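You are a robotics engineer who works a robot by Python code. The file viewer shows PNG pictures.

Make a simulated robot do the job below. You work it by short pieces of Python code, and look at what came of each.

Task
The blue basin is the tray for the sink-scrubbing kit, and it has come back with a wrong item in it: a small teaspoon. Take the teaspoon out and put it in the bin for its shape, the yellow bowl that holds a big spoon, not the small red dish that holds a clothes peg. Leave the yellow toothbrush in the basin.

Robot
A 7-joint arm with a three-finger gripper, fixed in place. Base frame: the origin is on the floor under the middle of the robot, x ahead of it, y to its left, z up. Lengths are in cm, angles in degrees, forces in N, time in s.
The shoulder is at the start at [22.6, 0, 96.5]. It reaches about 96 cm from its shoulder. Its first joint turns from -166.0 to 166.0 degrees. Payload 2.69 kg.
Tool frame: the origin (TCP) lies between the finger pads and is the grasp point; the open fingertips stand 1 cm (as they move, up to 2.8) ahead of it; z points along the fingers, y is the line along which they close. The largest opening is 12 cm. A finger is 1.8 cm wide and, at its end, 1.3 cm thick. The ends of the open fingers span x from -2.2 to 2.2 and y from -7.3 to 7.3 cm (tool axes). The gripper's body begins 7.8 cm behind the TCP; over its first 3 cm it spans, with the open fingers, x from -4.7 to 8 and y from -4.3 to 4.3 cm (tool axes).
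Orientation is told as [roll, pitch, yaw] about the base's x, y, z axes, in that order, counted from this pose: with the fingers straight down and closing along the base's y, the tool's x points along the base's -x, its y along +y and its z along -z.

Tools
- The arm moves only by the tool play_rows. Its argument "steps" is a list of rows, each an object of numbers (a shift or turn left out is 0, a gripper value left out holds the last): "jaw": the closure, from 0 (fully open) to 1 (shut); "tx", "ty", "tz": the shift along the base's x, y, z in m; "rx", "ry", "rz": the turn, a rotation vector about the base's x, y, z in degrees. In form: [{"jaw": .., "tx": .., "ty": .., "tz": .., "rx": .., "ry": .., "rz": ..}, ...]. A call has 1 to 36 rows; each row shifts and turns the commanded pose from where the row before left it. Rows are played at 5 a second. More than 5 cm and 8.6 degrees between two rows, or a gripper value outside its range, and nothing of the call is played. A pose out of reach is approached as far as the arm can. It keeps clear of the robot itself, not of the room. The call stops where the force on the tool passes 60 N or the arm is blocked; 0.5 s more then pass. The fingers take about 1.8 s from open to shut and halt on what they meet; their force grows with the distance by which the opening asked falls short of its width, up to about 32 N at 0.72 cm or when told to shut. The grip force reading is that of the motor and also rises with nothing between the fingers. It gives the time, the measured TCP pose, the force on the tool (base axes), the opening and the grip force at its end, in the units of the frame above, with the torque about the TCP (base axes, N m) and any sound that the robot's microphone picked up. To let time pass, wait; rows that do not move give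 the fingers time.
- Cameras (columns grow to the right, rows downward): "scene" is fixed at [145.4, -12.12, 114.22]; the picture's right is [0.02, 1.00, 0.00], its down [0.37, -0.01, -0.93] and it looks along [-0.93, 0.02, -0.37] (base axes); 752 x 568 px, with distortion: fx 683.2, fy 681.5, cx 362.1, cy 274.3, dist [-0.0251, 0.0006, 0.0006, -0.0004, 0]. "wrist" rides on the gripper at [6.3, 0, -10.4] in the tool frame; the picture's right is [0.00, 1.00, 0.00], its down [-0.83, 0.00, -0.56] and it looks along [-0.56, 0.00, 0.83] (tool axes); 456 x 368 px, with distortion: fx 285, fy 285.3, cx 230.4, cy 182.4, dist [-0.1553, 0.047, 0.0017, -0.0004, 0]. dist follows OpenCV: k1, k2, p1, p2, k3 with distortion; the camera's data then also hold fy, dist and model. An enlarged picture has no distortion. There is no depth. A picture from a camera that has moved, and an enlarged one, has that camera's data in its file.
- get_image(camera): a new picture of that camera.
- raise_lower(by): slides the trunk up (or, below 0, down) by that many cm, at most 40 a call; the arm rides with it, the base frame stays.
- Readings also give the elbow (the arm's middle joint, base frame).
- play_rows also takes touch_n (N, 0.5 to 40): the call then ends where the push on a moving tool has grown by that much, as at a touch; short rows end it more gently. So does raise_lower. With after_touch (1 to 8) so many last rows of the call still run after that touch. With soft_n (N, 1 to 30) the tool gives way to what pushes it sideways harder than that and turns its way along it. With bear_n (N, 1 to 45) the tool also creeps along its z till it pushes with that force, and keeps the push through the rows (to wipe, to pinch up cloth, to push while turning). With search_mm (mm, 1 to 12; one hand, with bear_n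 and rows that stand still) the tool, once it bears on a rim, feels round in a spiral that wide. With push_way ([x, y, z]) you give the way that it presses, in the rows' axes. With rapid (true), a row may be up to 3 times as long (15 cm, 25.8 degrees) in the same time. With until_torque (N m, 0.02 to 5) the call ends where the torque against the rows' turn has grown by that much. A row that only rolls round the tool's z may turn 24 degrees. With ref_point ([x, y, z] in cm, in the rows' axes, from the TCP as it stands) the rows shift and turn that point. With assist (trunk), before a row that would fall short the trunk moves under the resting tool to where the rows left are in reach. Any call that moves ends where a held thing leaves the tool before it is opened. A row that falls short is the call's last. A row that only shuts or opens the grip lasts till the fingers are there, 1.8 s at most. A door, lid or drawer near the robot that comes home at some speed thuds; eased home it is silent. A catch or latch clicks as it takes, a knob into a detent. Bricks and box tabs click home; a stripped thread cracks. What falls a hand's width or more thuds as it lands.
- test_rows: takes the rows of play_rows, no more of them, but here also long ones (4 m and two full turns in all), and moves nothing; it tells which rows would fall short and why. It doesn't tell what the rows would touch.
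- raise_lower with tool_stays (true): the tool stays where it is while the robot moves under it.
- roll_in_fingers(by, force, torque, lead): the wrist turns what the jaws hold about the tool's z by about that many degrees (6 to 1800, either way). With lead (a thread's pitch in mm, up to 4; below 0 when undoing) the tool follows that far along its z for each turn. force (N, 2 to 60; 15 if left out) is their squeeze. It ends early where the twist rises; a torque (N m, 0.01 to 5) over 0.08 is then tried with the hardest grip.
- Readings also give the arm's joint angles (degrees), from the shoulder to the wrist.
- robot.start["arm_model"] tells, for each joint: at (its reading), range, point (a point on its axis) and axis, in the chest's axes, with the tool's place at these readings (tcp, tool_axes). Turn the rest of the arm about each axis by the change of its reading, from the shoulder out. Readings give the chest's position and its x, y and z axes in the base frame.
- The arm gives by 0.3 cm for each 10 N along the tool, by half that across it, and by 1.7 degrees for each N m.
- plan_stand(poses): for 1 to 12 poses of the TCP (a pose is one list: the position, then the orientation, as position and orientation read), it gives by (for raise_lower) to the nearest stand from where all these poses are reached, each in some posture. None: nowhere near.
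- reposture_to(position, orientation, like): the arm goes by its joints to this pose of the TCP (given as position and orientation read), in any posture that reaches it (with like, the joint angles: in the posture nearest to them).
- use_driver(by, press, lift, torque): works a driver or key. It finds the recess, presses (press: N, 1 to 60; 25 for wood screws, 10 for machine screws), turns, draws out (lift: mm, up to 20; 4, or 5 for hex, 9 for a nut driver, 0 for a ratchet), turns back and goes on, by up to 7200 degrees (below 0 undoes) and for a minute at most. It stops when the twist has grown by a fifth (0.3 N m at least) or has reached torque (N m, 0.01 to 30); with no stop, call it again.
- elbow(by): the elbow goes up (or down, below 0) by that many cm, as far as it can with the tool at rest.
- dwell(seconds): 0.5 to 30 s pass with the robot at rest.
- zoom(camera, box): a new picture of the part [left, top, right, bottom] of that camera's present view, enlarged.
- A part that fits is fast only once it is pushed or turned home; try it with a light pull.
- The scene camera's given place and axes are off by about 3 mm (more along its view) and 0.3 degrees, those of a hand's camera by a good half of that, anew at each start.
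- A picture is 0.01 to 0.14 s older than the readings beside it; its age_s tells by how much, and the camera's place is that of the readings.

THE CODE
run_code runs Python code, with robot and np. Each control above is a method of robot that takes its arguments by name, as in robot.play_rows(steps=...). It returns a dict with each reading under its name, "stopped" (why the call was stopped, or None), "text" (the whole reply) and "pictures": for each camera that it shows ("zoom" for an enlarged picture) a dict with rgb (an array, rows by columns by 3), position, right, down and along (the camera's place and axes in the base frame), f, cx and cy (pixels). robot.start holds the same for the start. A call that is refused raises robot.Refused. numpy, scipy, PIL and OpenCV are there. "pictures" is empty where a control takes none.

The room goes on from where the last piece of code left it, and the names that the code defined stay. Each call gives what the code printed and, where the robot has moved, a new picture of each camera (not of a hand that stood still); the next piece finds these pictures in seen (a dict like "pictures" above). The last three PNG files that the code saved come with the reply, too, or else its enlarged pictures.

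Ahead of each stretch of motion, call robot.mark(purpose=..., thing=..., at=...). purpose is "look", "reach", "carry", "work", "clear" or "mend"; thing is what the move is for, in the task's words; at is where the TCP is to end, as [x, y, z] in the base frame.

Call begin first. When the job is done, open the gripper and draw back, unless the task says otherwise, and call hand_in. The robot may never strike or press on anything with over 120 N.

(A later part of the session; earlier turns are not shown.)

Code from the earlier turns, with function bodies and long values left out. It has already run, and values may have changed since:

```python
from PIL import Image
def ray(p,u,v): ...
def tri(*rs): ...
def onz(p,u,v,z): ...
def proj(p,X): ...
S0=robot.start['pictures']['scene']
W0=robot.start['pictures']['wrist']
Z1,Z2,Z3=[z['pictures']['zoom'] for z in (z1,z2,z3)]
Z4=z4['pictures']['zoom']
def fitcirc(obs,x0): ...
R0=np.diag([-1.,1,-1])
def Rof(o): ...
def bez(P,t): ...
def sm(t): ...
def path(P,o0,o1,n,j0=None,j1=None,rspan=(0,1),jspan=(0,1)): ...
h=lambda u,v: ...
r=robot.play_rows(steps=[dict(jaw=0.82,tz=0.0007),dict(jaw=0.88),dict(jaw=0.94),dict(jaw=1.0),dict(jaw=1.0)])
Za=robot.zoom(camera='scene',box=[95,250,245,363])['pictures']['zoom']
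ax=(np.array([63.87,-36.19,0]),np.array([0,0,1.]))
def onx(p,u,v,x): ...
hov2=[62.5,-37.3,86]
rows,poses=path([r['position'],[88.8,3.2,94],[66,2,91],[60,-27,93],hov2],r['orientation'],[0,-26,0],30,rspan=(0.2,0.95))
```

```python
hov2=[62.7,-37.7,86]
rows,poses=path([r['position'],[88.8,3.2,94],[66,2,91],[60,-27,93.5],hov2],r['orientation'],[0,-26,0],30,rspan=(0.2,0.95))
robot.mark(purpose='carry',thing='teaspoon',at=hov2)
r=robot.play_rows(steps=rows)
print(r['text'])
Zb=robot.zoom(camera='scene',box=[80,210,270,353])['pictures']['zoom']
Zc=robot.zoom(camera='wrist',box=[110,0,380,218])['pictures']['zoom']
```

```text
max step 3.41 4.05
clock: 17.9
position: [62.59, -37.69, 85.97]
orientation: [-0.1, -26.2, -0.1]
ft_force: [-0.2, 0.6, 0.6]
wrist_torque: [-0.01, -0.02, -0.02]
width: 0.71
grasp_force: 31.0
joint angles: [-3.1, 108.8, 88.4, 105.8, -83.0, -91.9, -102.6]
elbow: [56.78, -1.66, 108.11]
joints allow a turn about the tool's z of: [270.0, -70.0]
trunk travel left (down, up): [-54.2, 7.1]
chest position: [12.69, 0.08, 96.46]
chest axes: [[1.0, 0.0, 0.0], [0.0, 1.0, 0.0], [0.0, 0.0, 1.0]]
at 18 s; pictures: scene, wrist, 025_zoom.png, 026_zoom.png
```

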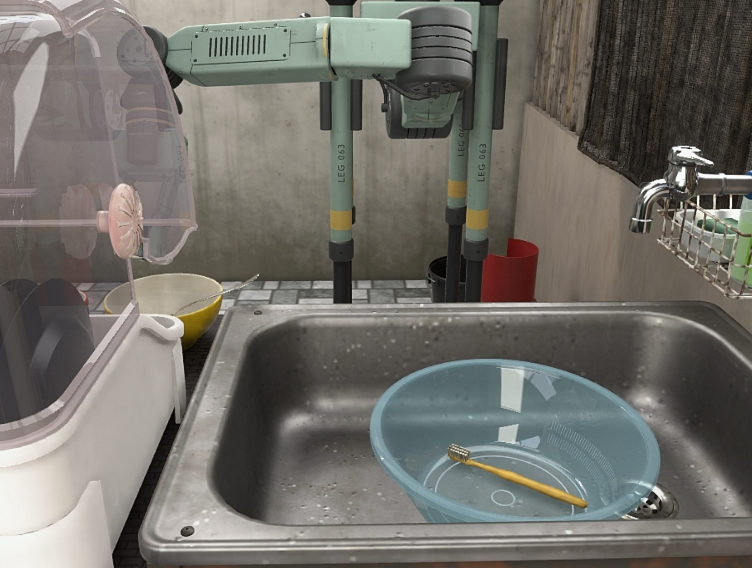

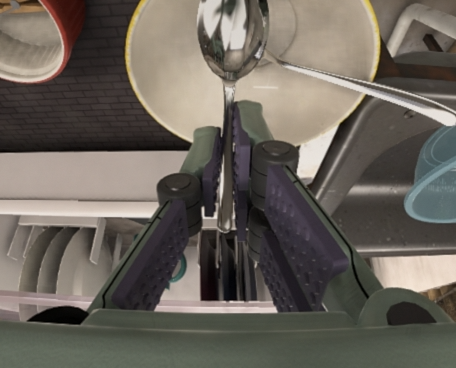

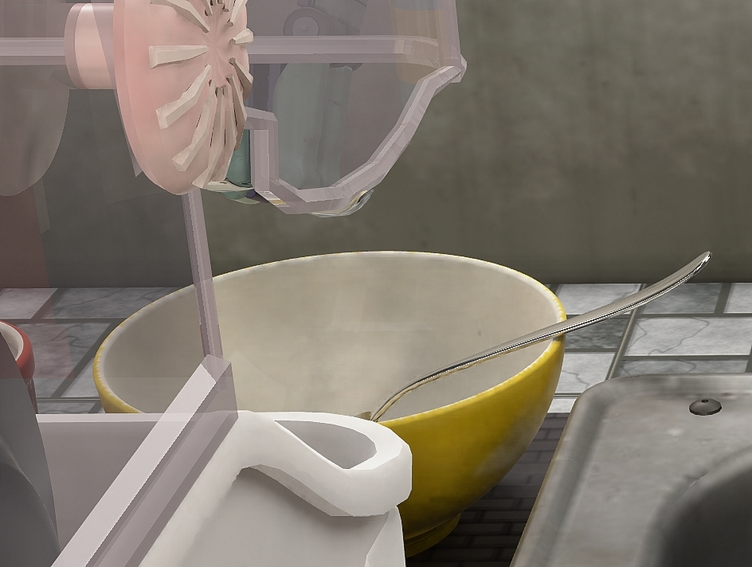

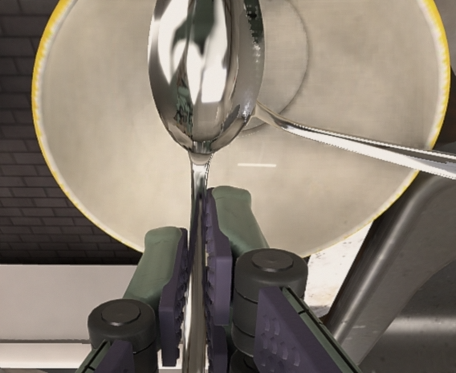

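```python
W3=seen['wrist']
c,res=fitcirc([(Z3,[(115,260),(370,157),(524,220),(250,173),(450,167)]),(Z4,[(57,165),(180,76),(327,195),(225,289),(100,245)]),(Zc,[(32,95),(48,170),(90,222),(135,250),(320,252),(380,216),(449,80),(436,5),(47,5)])],[64,-36,78.8,7.4]);print(c,res)
print('big neck',tri(ray(Za,400,328),ray(Zc,257,112)))
print('bottom edge',[onz(Zc,u,v,72.7) for u,v in((310,55),(298,95),(260,126))])
print('rack',[onz(W3,100,v,z) for v,z in((152,71),(200,82),(214,82))], [onz(W0,130,v,z) for v,z in((238,71),(259,82),(266,82))])
M=Rof([0,-26,0]).as_matrix()@R0
for P in ([65.6,-37.6,79.0],[66.0,-37.6,78.8]):
    print(P)
    for nme,t in dict(tip=[7.6,0,1.8],headb=[6,0,2.7],headL=[5.3,-1.45,1.8],headb2=[4.2,0,2.5],neck=[3.1,0,1.6],f1=[2.2,1.7,2.7],f2=[-2.2,1.7,2.7],f0=[.9,-1.7,2.7],f0b=[-.9,-1.7,2.7],h4=[-4,0,2.45],h5=[-5,0,2.6],end=[-6,0,2.75]).items():
        X=P+M@t;print('  ',nme,X.round(1),'r',np.hypot(*(X[:2]-c[:2])).round(1))
```

```text
[ 63.92 -36.29  78.82   7.46] [-0.1   0.16  0.19 -0.11 -0.04 -0.02  0.03  0.05  0.02 -0.43  0.01  0.12
  0.14  0.12  0.09 -0.01 -0.23 -0.19  0.2 ]
big neck (array([ 64.15, -35.21,  75.93]), [0.16, 0.16])
bottom edge [array([ 63.62, -32.88,  72.7 ]), array([ 65.54, -33.04,  72.7 ]), array([ 67.27, -34.68,  72.7 ])]
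rack [array([ 81.82, -54.8 ,  71.  ]), array([ 73.72, -48.78,  82.  ]), array([ 76.7 , -50.01,  82.  ])] [array([ 80.07, -48.91,  71.  ]), array([ 74.38, -44.59,  82.  ]), array([ 76.33, -45.01,  82.  ])]
[65.6, -37.6, 79.0]
   tip [ 59.6 -37.6  74.1] r 4.6
   headb [ 61.4 -37.6  73.9] r 2.8
   headL [ 61.6 -39.1  75.1] r 3.6
   headb2 [ 62.9 -37.6  74.9] r 1.6
   neck [ 63.5 -37.6  76.2] r 1.4
   f1 [ 64.8 -35.9  75.6] r 1.0
   f2 [ 68.8 -35.9  77.5] r 4.9
   f0 [ 66.  -39.3  76.2] r 3.6
   f0b [ 67.6 -39.3  77. ] r 4.7
   h4 [ 70.3 -37.6  78.6] r 6.5
   h5 [ 71.2 -37.6  78.9] r 7.4
   end [ 72.2 -37.6  79.2] r 8.4
[66.0, -37.6, 78.8]
   tip [ 60.  -37.6  73.9] r 4.2
   headb [ 61.8 -37.6  73.7] r 2.5
   headL [ 62.  -39.1  74.9] r 3.3
   headb2 [ 63.3 -37.6  74.7] r 1.4
   neck [ 63.9 -37.6  76. ] r 1.3
   f1 [ 65.2 -35.9  75.4] r 1.3
   f2 [ 69.2 -35.9  77.3] r 5.3
   f0 [ 66.4 -39.3  76. ] r 3.9
   f0b [ 68.  -39.3  76.8] r 5.1
   h4 [ 70.7 -37.6  78.4] r 6.9
   h5 [ 71.6 -37.6  78.7] r 7.8
   end [ 72.6 -37.6  79. ] r 8.8
at 18 s; pictures: none, as the robot has not moved
```

```python
pl=[65.3,-38.3,78.9]
rows,poses=path([r['position'],[65.3,-38.3,84],pl],r['orientation'],[0,-27,-20],16,rspan=(0,0.75))
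t=robot.test_rows(steps=rows)['text'];print(t)
assert 'every row' in t
robot.mark(purpose='carry',thing='teaspoon',at=pl)
r=robot.play_rows(steps=rows,touch_n=2)
print(r['text'])
Zb=robot.zoom(camera='scene',box=[80,230,270,373])['pictures']['zoom']
Zc=robot.zoom(camera='wrist',box=[90,0,400,250])['pictures']['zoom']
```

```text
max step 0.74 2.46
every row is in reach
clock: 22.1
position: [65.48, -38.22, 79.48]
orientation: [0.3, -27.0, -20.2]
ft_force: [-0.9, -0.1, 1.5]
wrist_torque: [-0.04, -0.01, 0.01]
width: 0.71
grasp_force: 31.4
joint angles: [-7.8, 101.9, 92.9, 108.4, -73.4, -79.8, -83.6]
elbow: [57.9, 1.35, 103.81]
joints allow a turn about the tool's z of: [250.0, -110.0]
trunk travel left (down, up): [-54.2, 7.1]
chest position: [12.68, 0.09, 96.48]
chest axes: [[1.0, 0.0, 0.0001], [0.0, 1.0, -0.0001], [-0.0001, 0.0001, 1.0]]
stopped in row 15: the force on the tool changed by as much as was asked; the commanded pose now lies on the row's line, as far along as the tool got
at 22 s; pictures: scene, wrist, 030_zoom.png, 031_zoom.png
```

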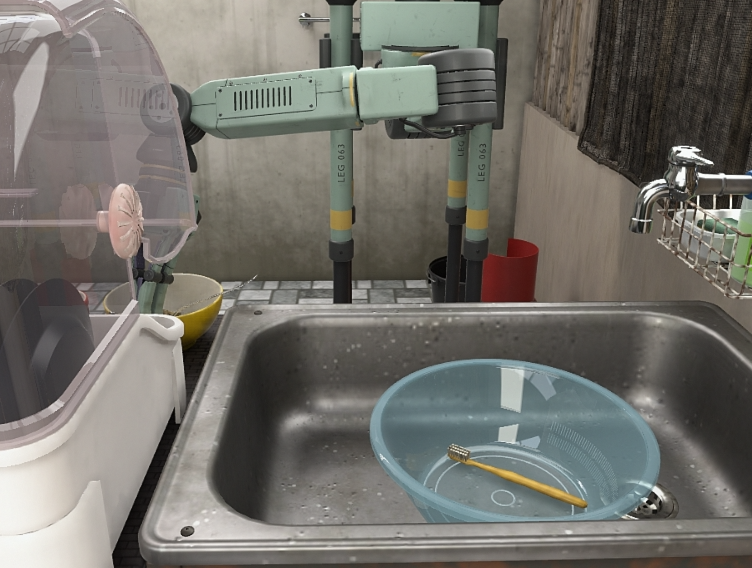

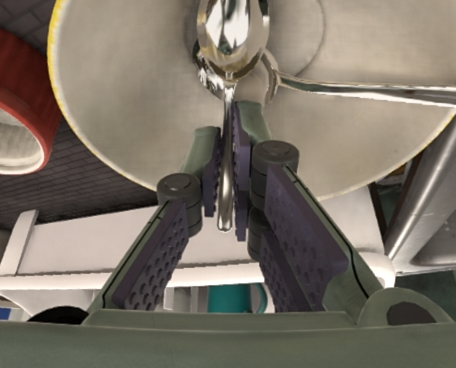

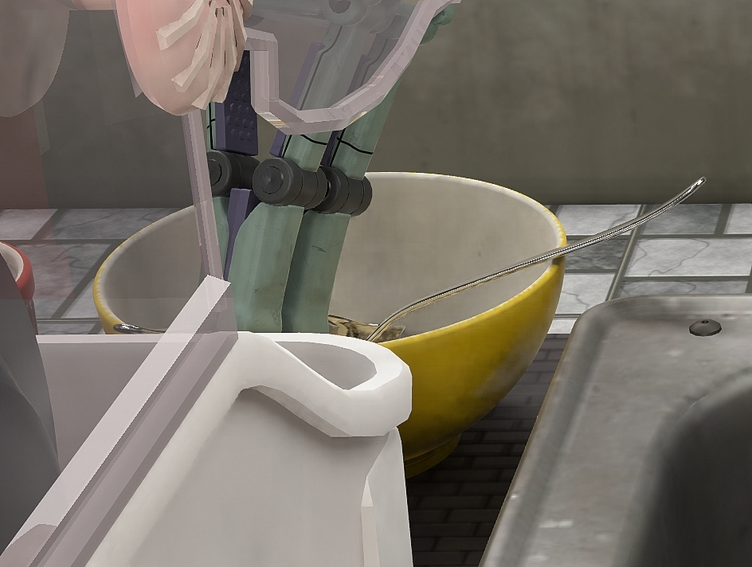

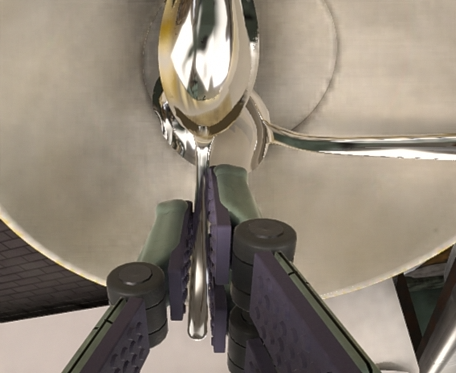

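```python
robot.mark(purpose='clear',thing='teaspoon',at=r['position'])
r=robot.play_rows(steps=[dict(jaw=0.93),dict(jaw=0.88),dict(jaw=0.84),dict(jaw=0.81)])
print(r['text'])
Zb=robot.zoom(camera='scene',box=[80,230,270,373])['pictures']['zoom']
Zc=robot.zoom(camera='wrist',box=[90,0,400,250])['pictures']['zoom']
```

```text
clock: 23.4
position: [65.61, -38.17, 79.42]
orientation: [0.3, -27.0, -20.2]
ft_force: [0.6, -0.6, 0.7]
mean force: [-0.16, 0.16, 0.14]
wrist_torque: [0.01, -0.01, 0.03]
width: 2.27
grasp_force: 0.1
joint angles: [-7.8, 101.9, 92.9, 108.3, -73.4, -79.8, -83.5]
elbow: [57.9, 1.35, 103.81]
joints allow a turn about the tool's z of: [250.0, -110.0]
trunk travel left (down, up): [-54.2, 7.1]
chest position: [12.69, 0.08, 96.48]
chest axes: [[1.0, 0.0, 0.0], [0.0, 1.0, -0.0001], [0.0, 0.0001, 1.0]]
at 23 s; pictures: scene, wrist, 034_zoom.png, 035_zoom.png
```

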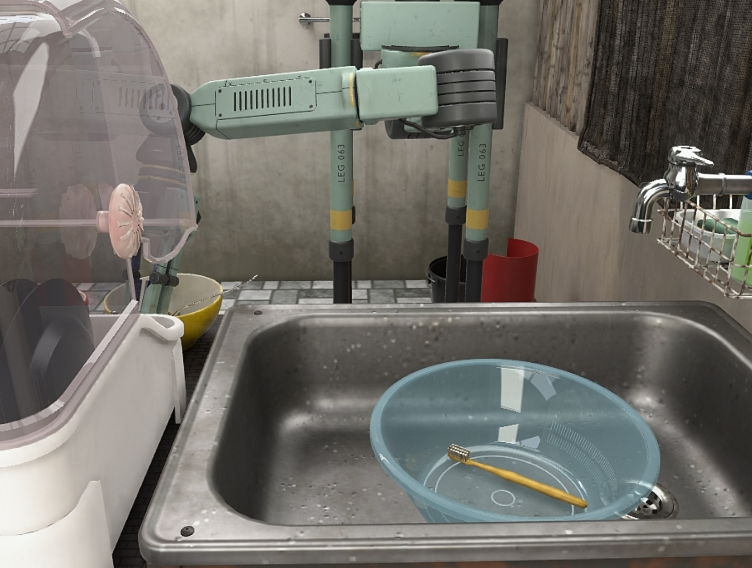

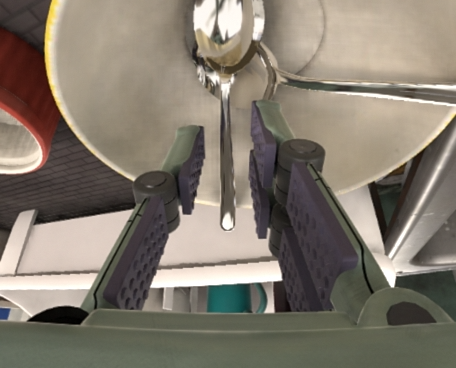

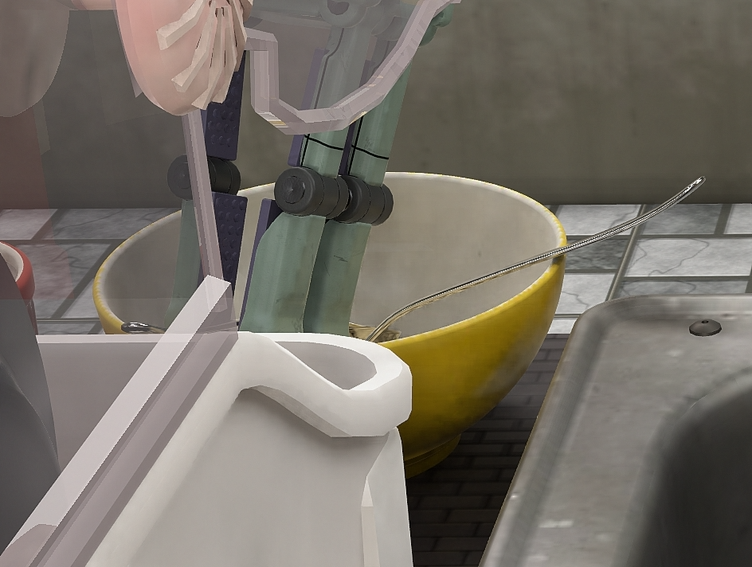

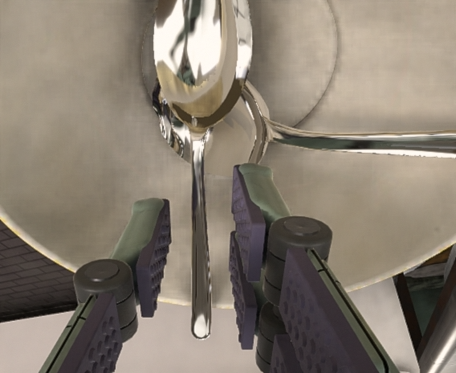

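```python
p=np.array(r['position']);zt=(Rof(r['orientation']).as_matrix()@R0)[:,2]
end=[54.5,-34.5,96]
rows,poses=path([p,p-10*zt,end],r['orientation'],[0,-10,-12],16,0.81,0.0,rspan=(0.3,1),jspan=(0.45,1))
t=robot.test_rows(steps=rows)['text'];print(t)
assert 'every row' in t
robot.mark(purpose='clear',thing='teaspoon',at=end)
r=robot.play_rows(steps=rows)
print(r['text'])
Zb=robot.zoom(camera='scene',box=[80,230,270,373])['pictures']['zoom']
Zc=robot.zoom(camera='wrist',box=[120,30,380,240])['pictures']['zoom']
Zd=robot.zoom(camera='scene',box=[350,330,690,560])['pictures']['zoom']
```

```text
max step 1.9 2.51
every row is in reach
clock: 26.9
position: [54.47, -34.62, 95.98]
orientation: [-0.3, -10.2, -11.9]
ft_force: [-0.8, 0.5, 0.6]
wrist_torque: [0.0, 0.0, 0.01]
width: 11.99
grasp_force: 0.0
joint angles: [-8.1, 112.7, 72.0, 105.6, -106.6, -99.8, -89.9]
elbow: [55.52, 1.22, 111.53]
joints allow a turn about the tool's z of: [260.0, -80.0]
trunk travel left (down, up): [-54.2, 7.1]
chest position: [12.69, 0.09, 96.45]
chest axes: [[1.0, 0.0, 0.0], [0.0, 1.0, -0.0001], [0.0, 0.0001, 1.0]]
at 27 s; pictures: scene, wrist, 039_zoom.png, 040_zoom.png, 041_zoom.png
```

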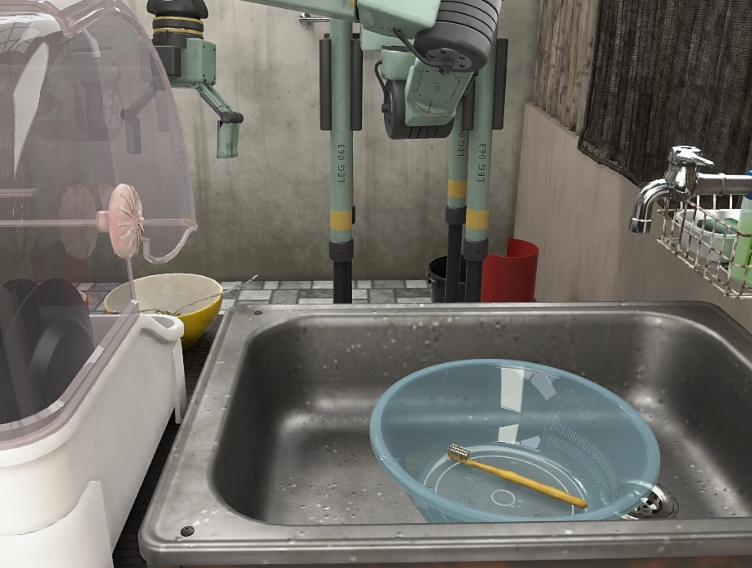

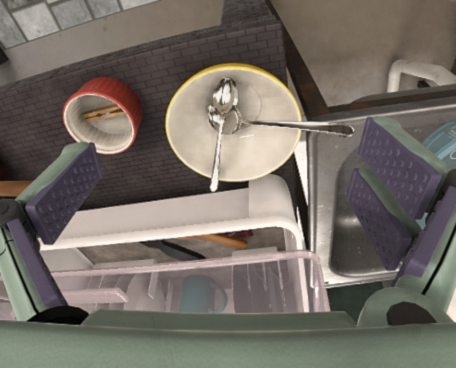

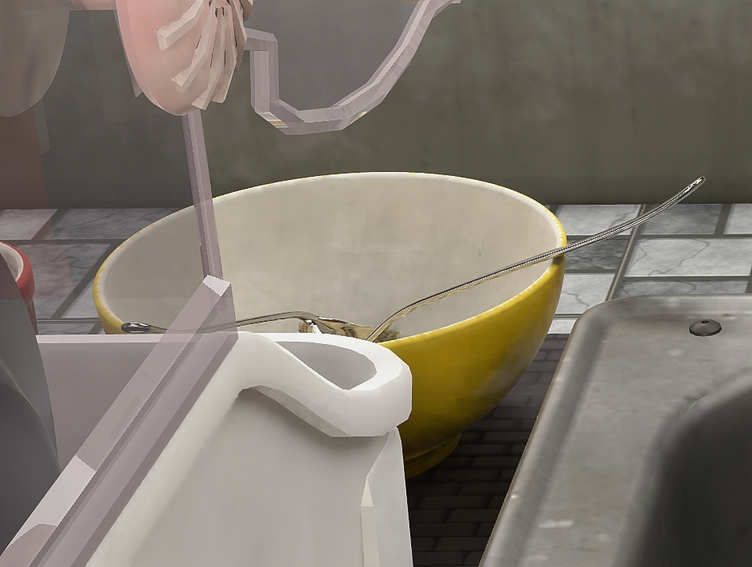

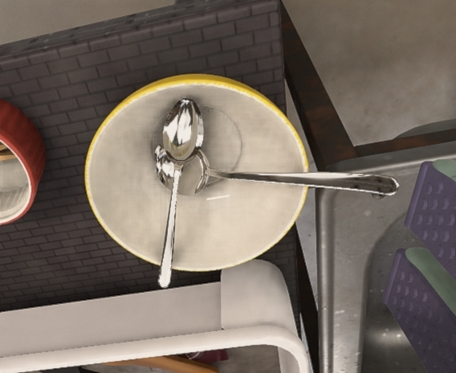

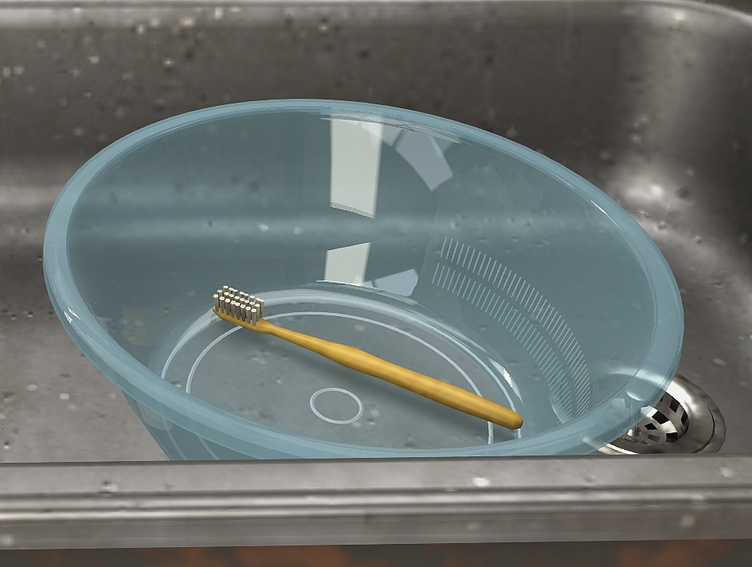

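```python
Ze=robot.zoom(camera='scene',box=[70,230,290,390])['pictures']['zoom']
Zf=robot.zoom(camera='wrist',box=[195,65,365,195])['pictures']['zoom']
a=np.vstack([Z3['rgb'][140:320,320:680],Ze['rgb'][140:320,320:680]])
Image.fromarray(a).resize((1080,1080),Image.LANCZOS).save('a.png')
Image.fromarray(Zf['rgb']).resize((Zf['rgb'].shape[1]*2,Zf['rgb'].shape[0]*2),Image.LANCZOS).save('b.png')
```

```text
at 27 s; pictures: a.png, b.png
```

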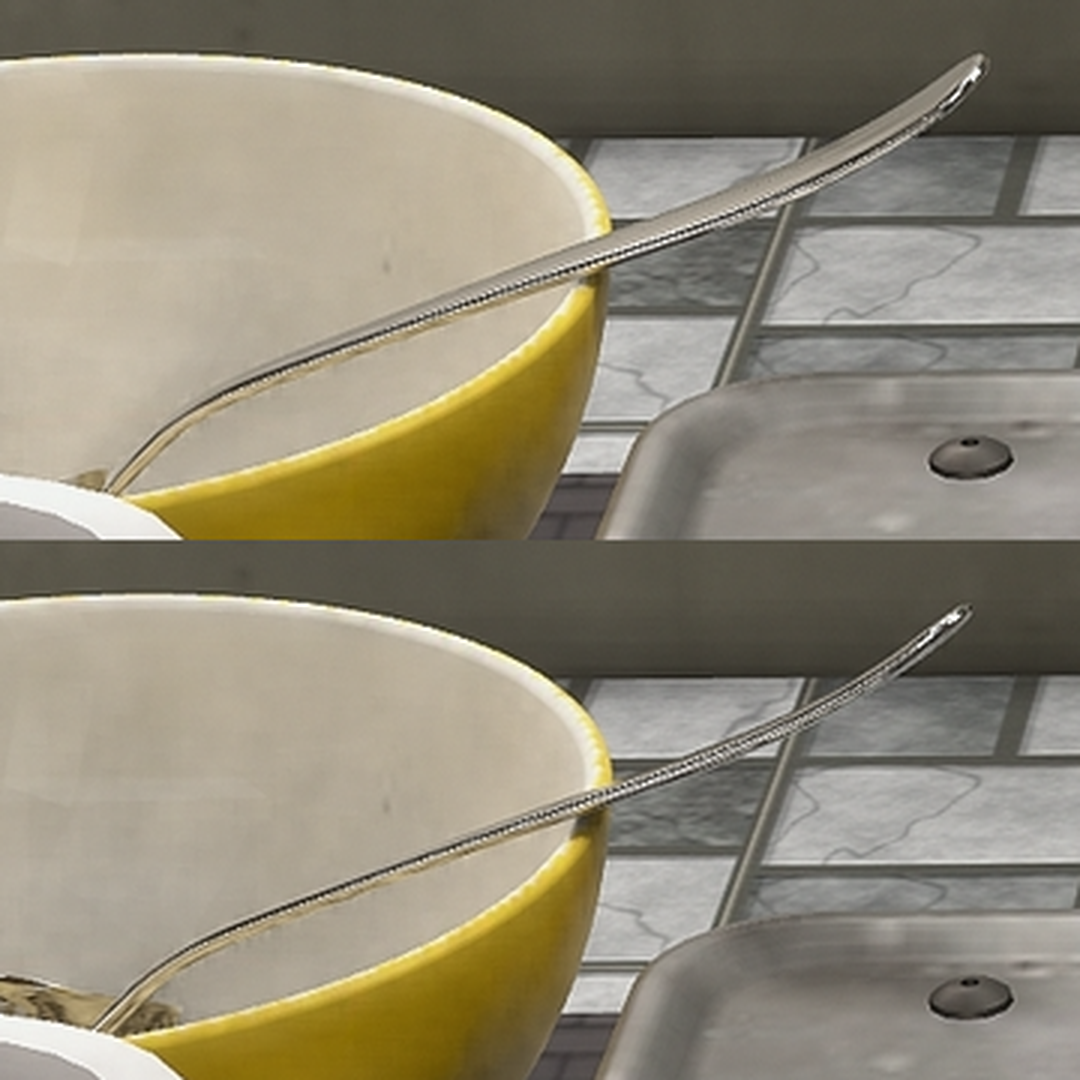

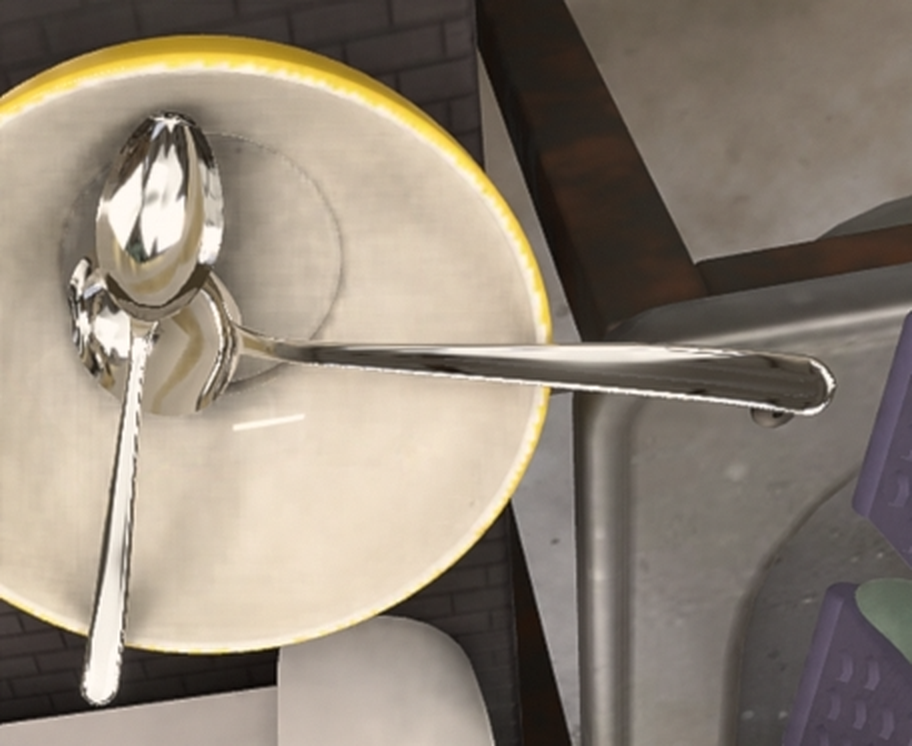

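Request:
hand_in()

```text
Handed in.
```

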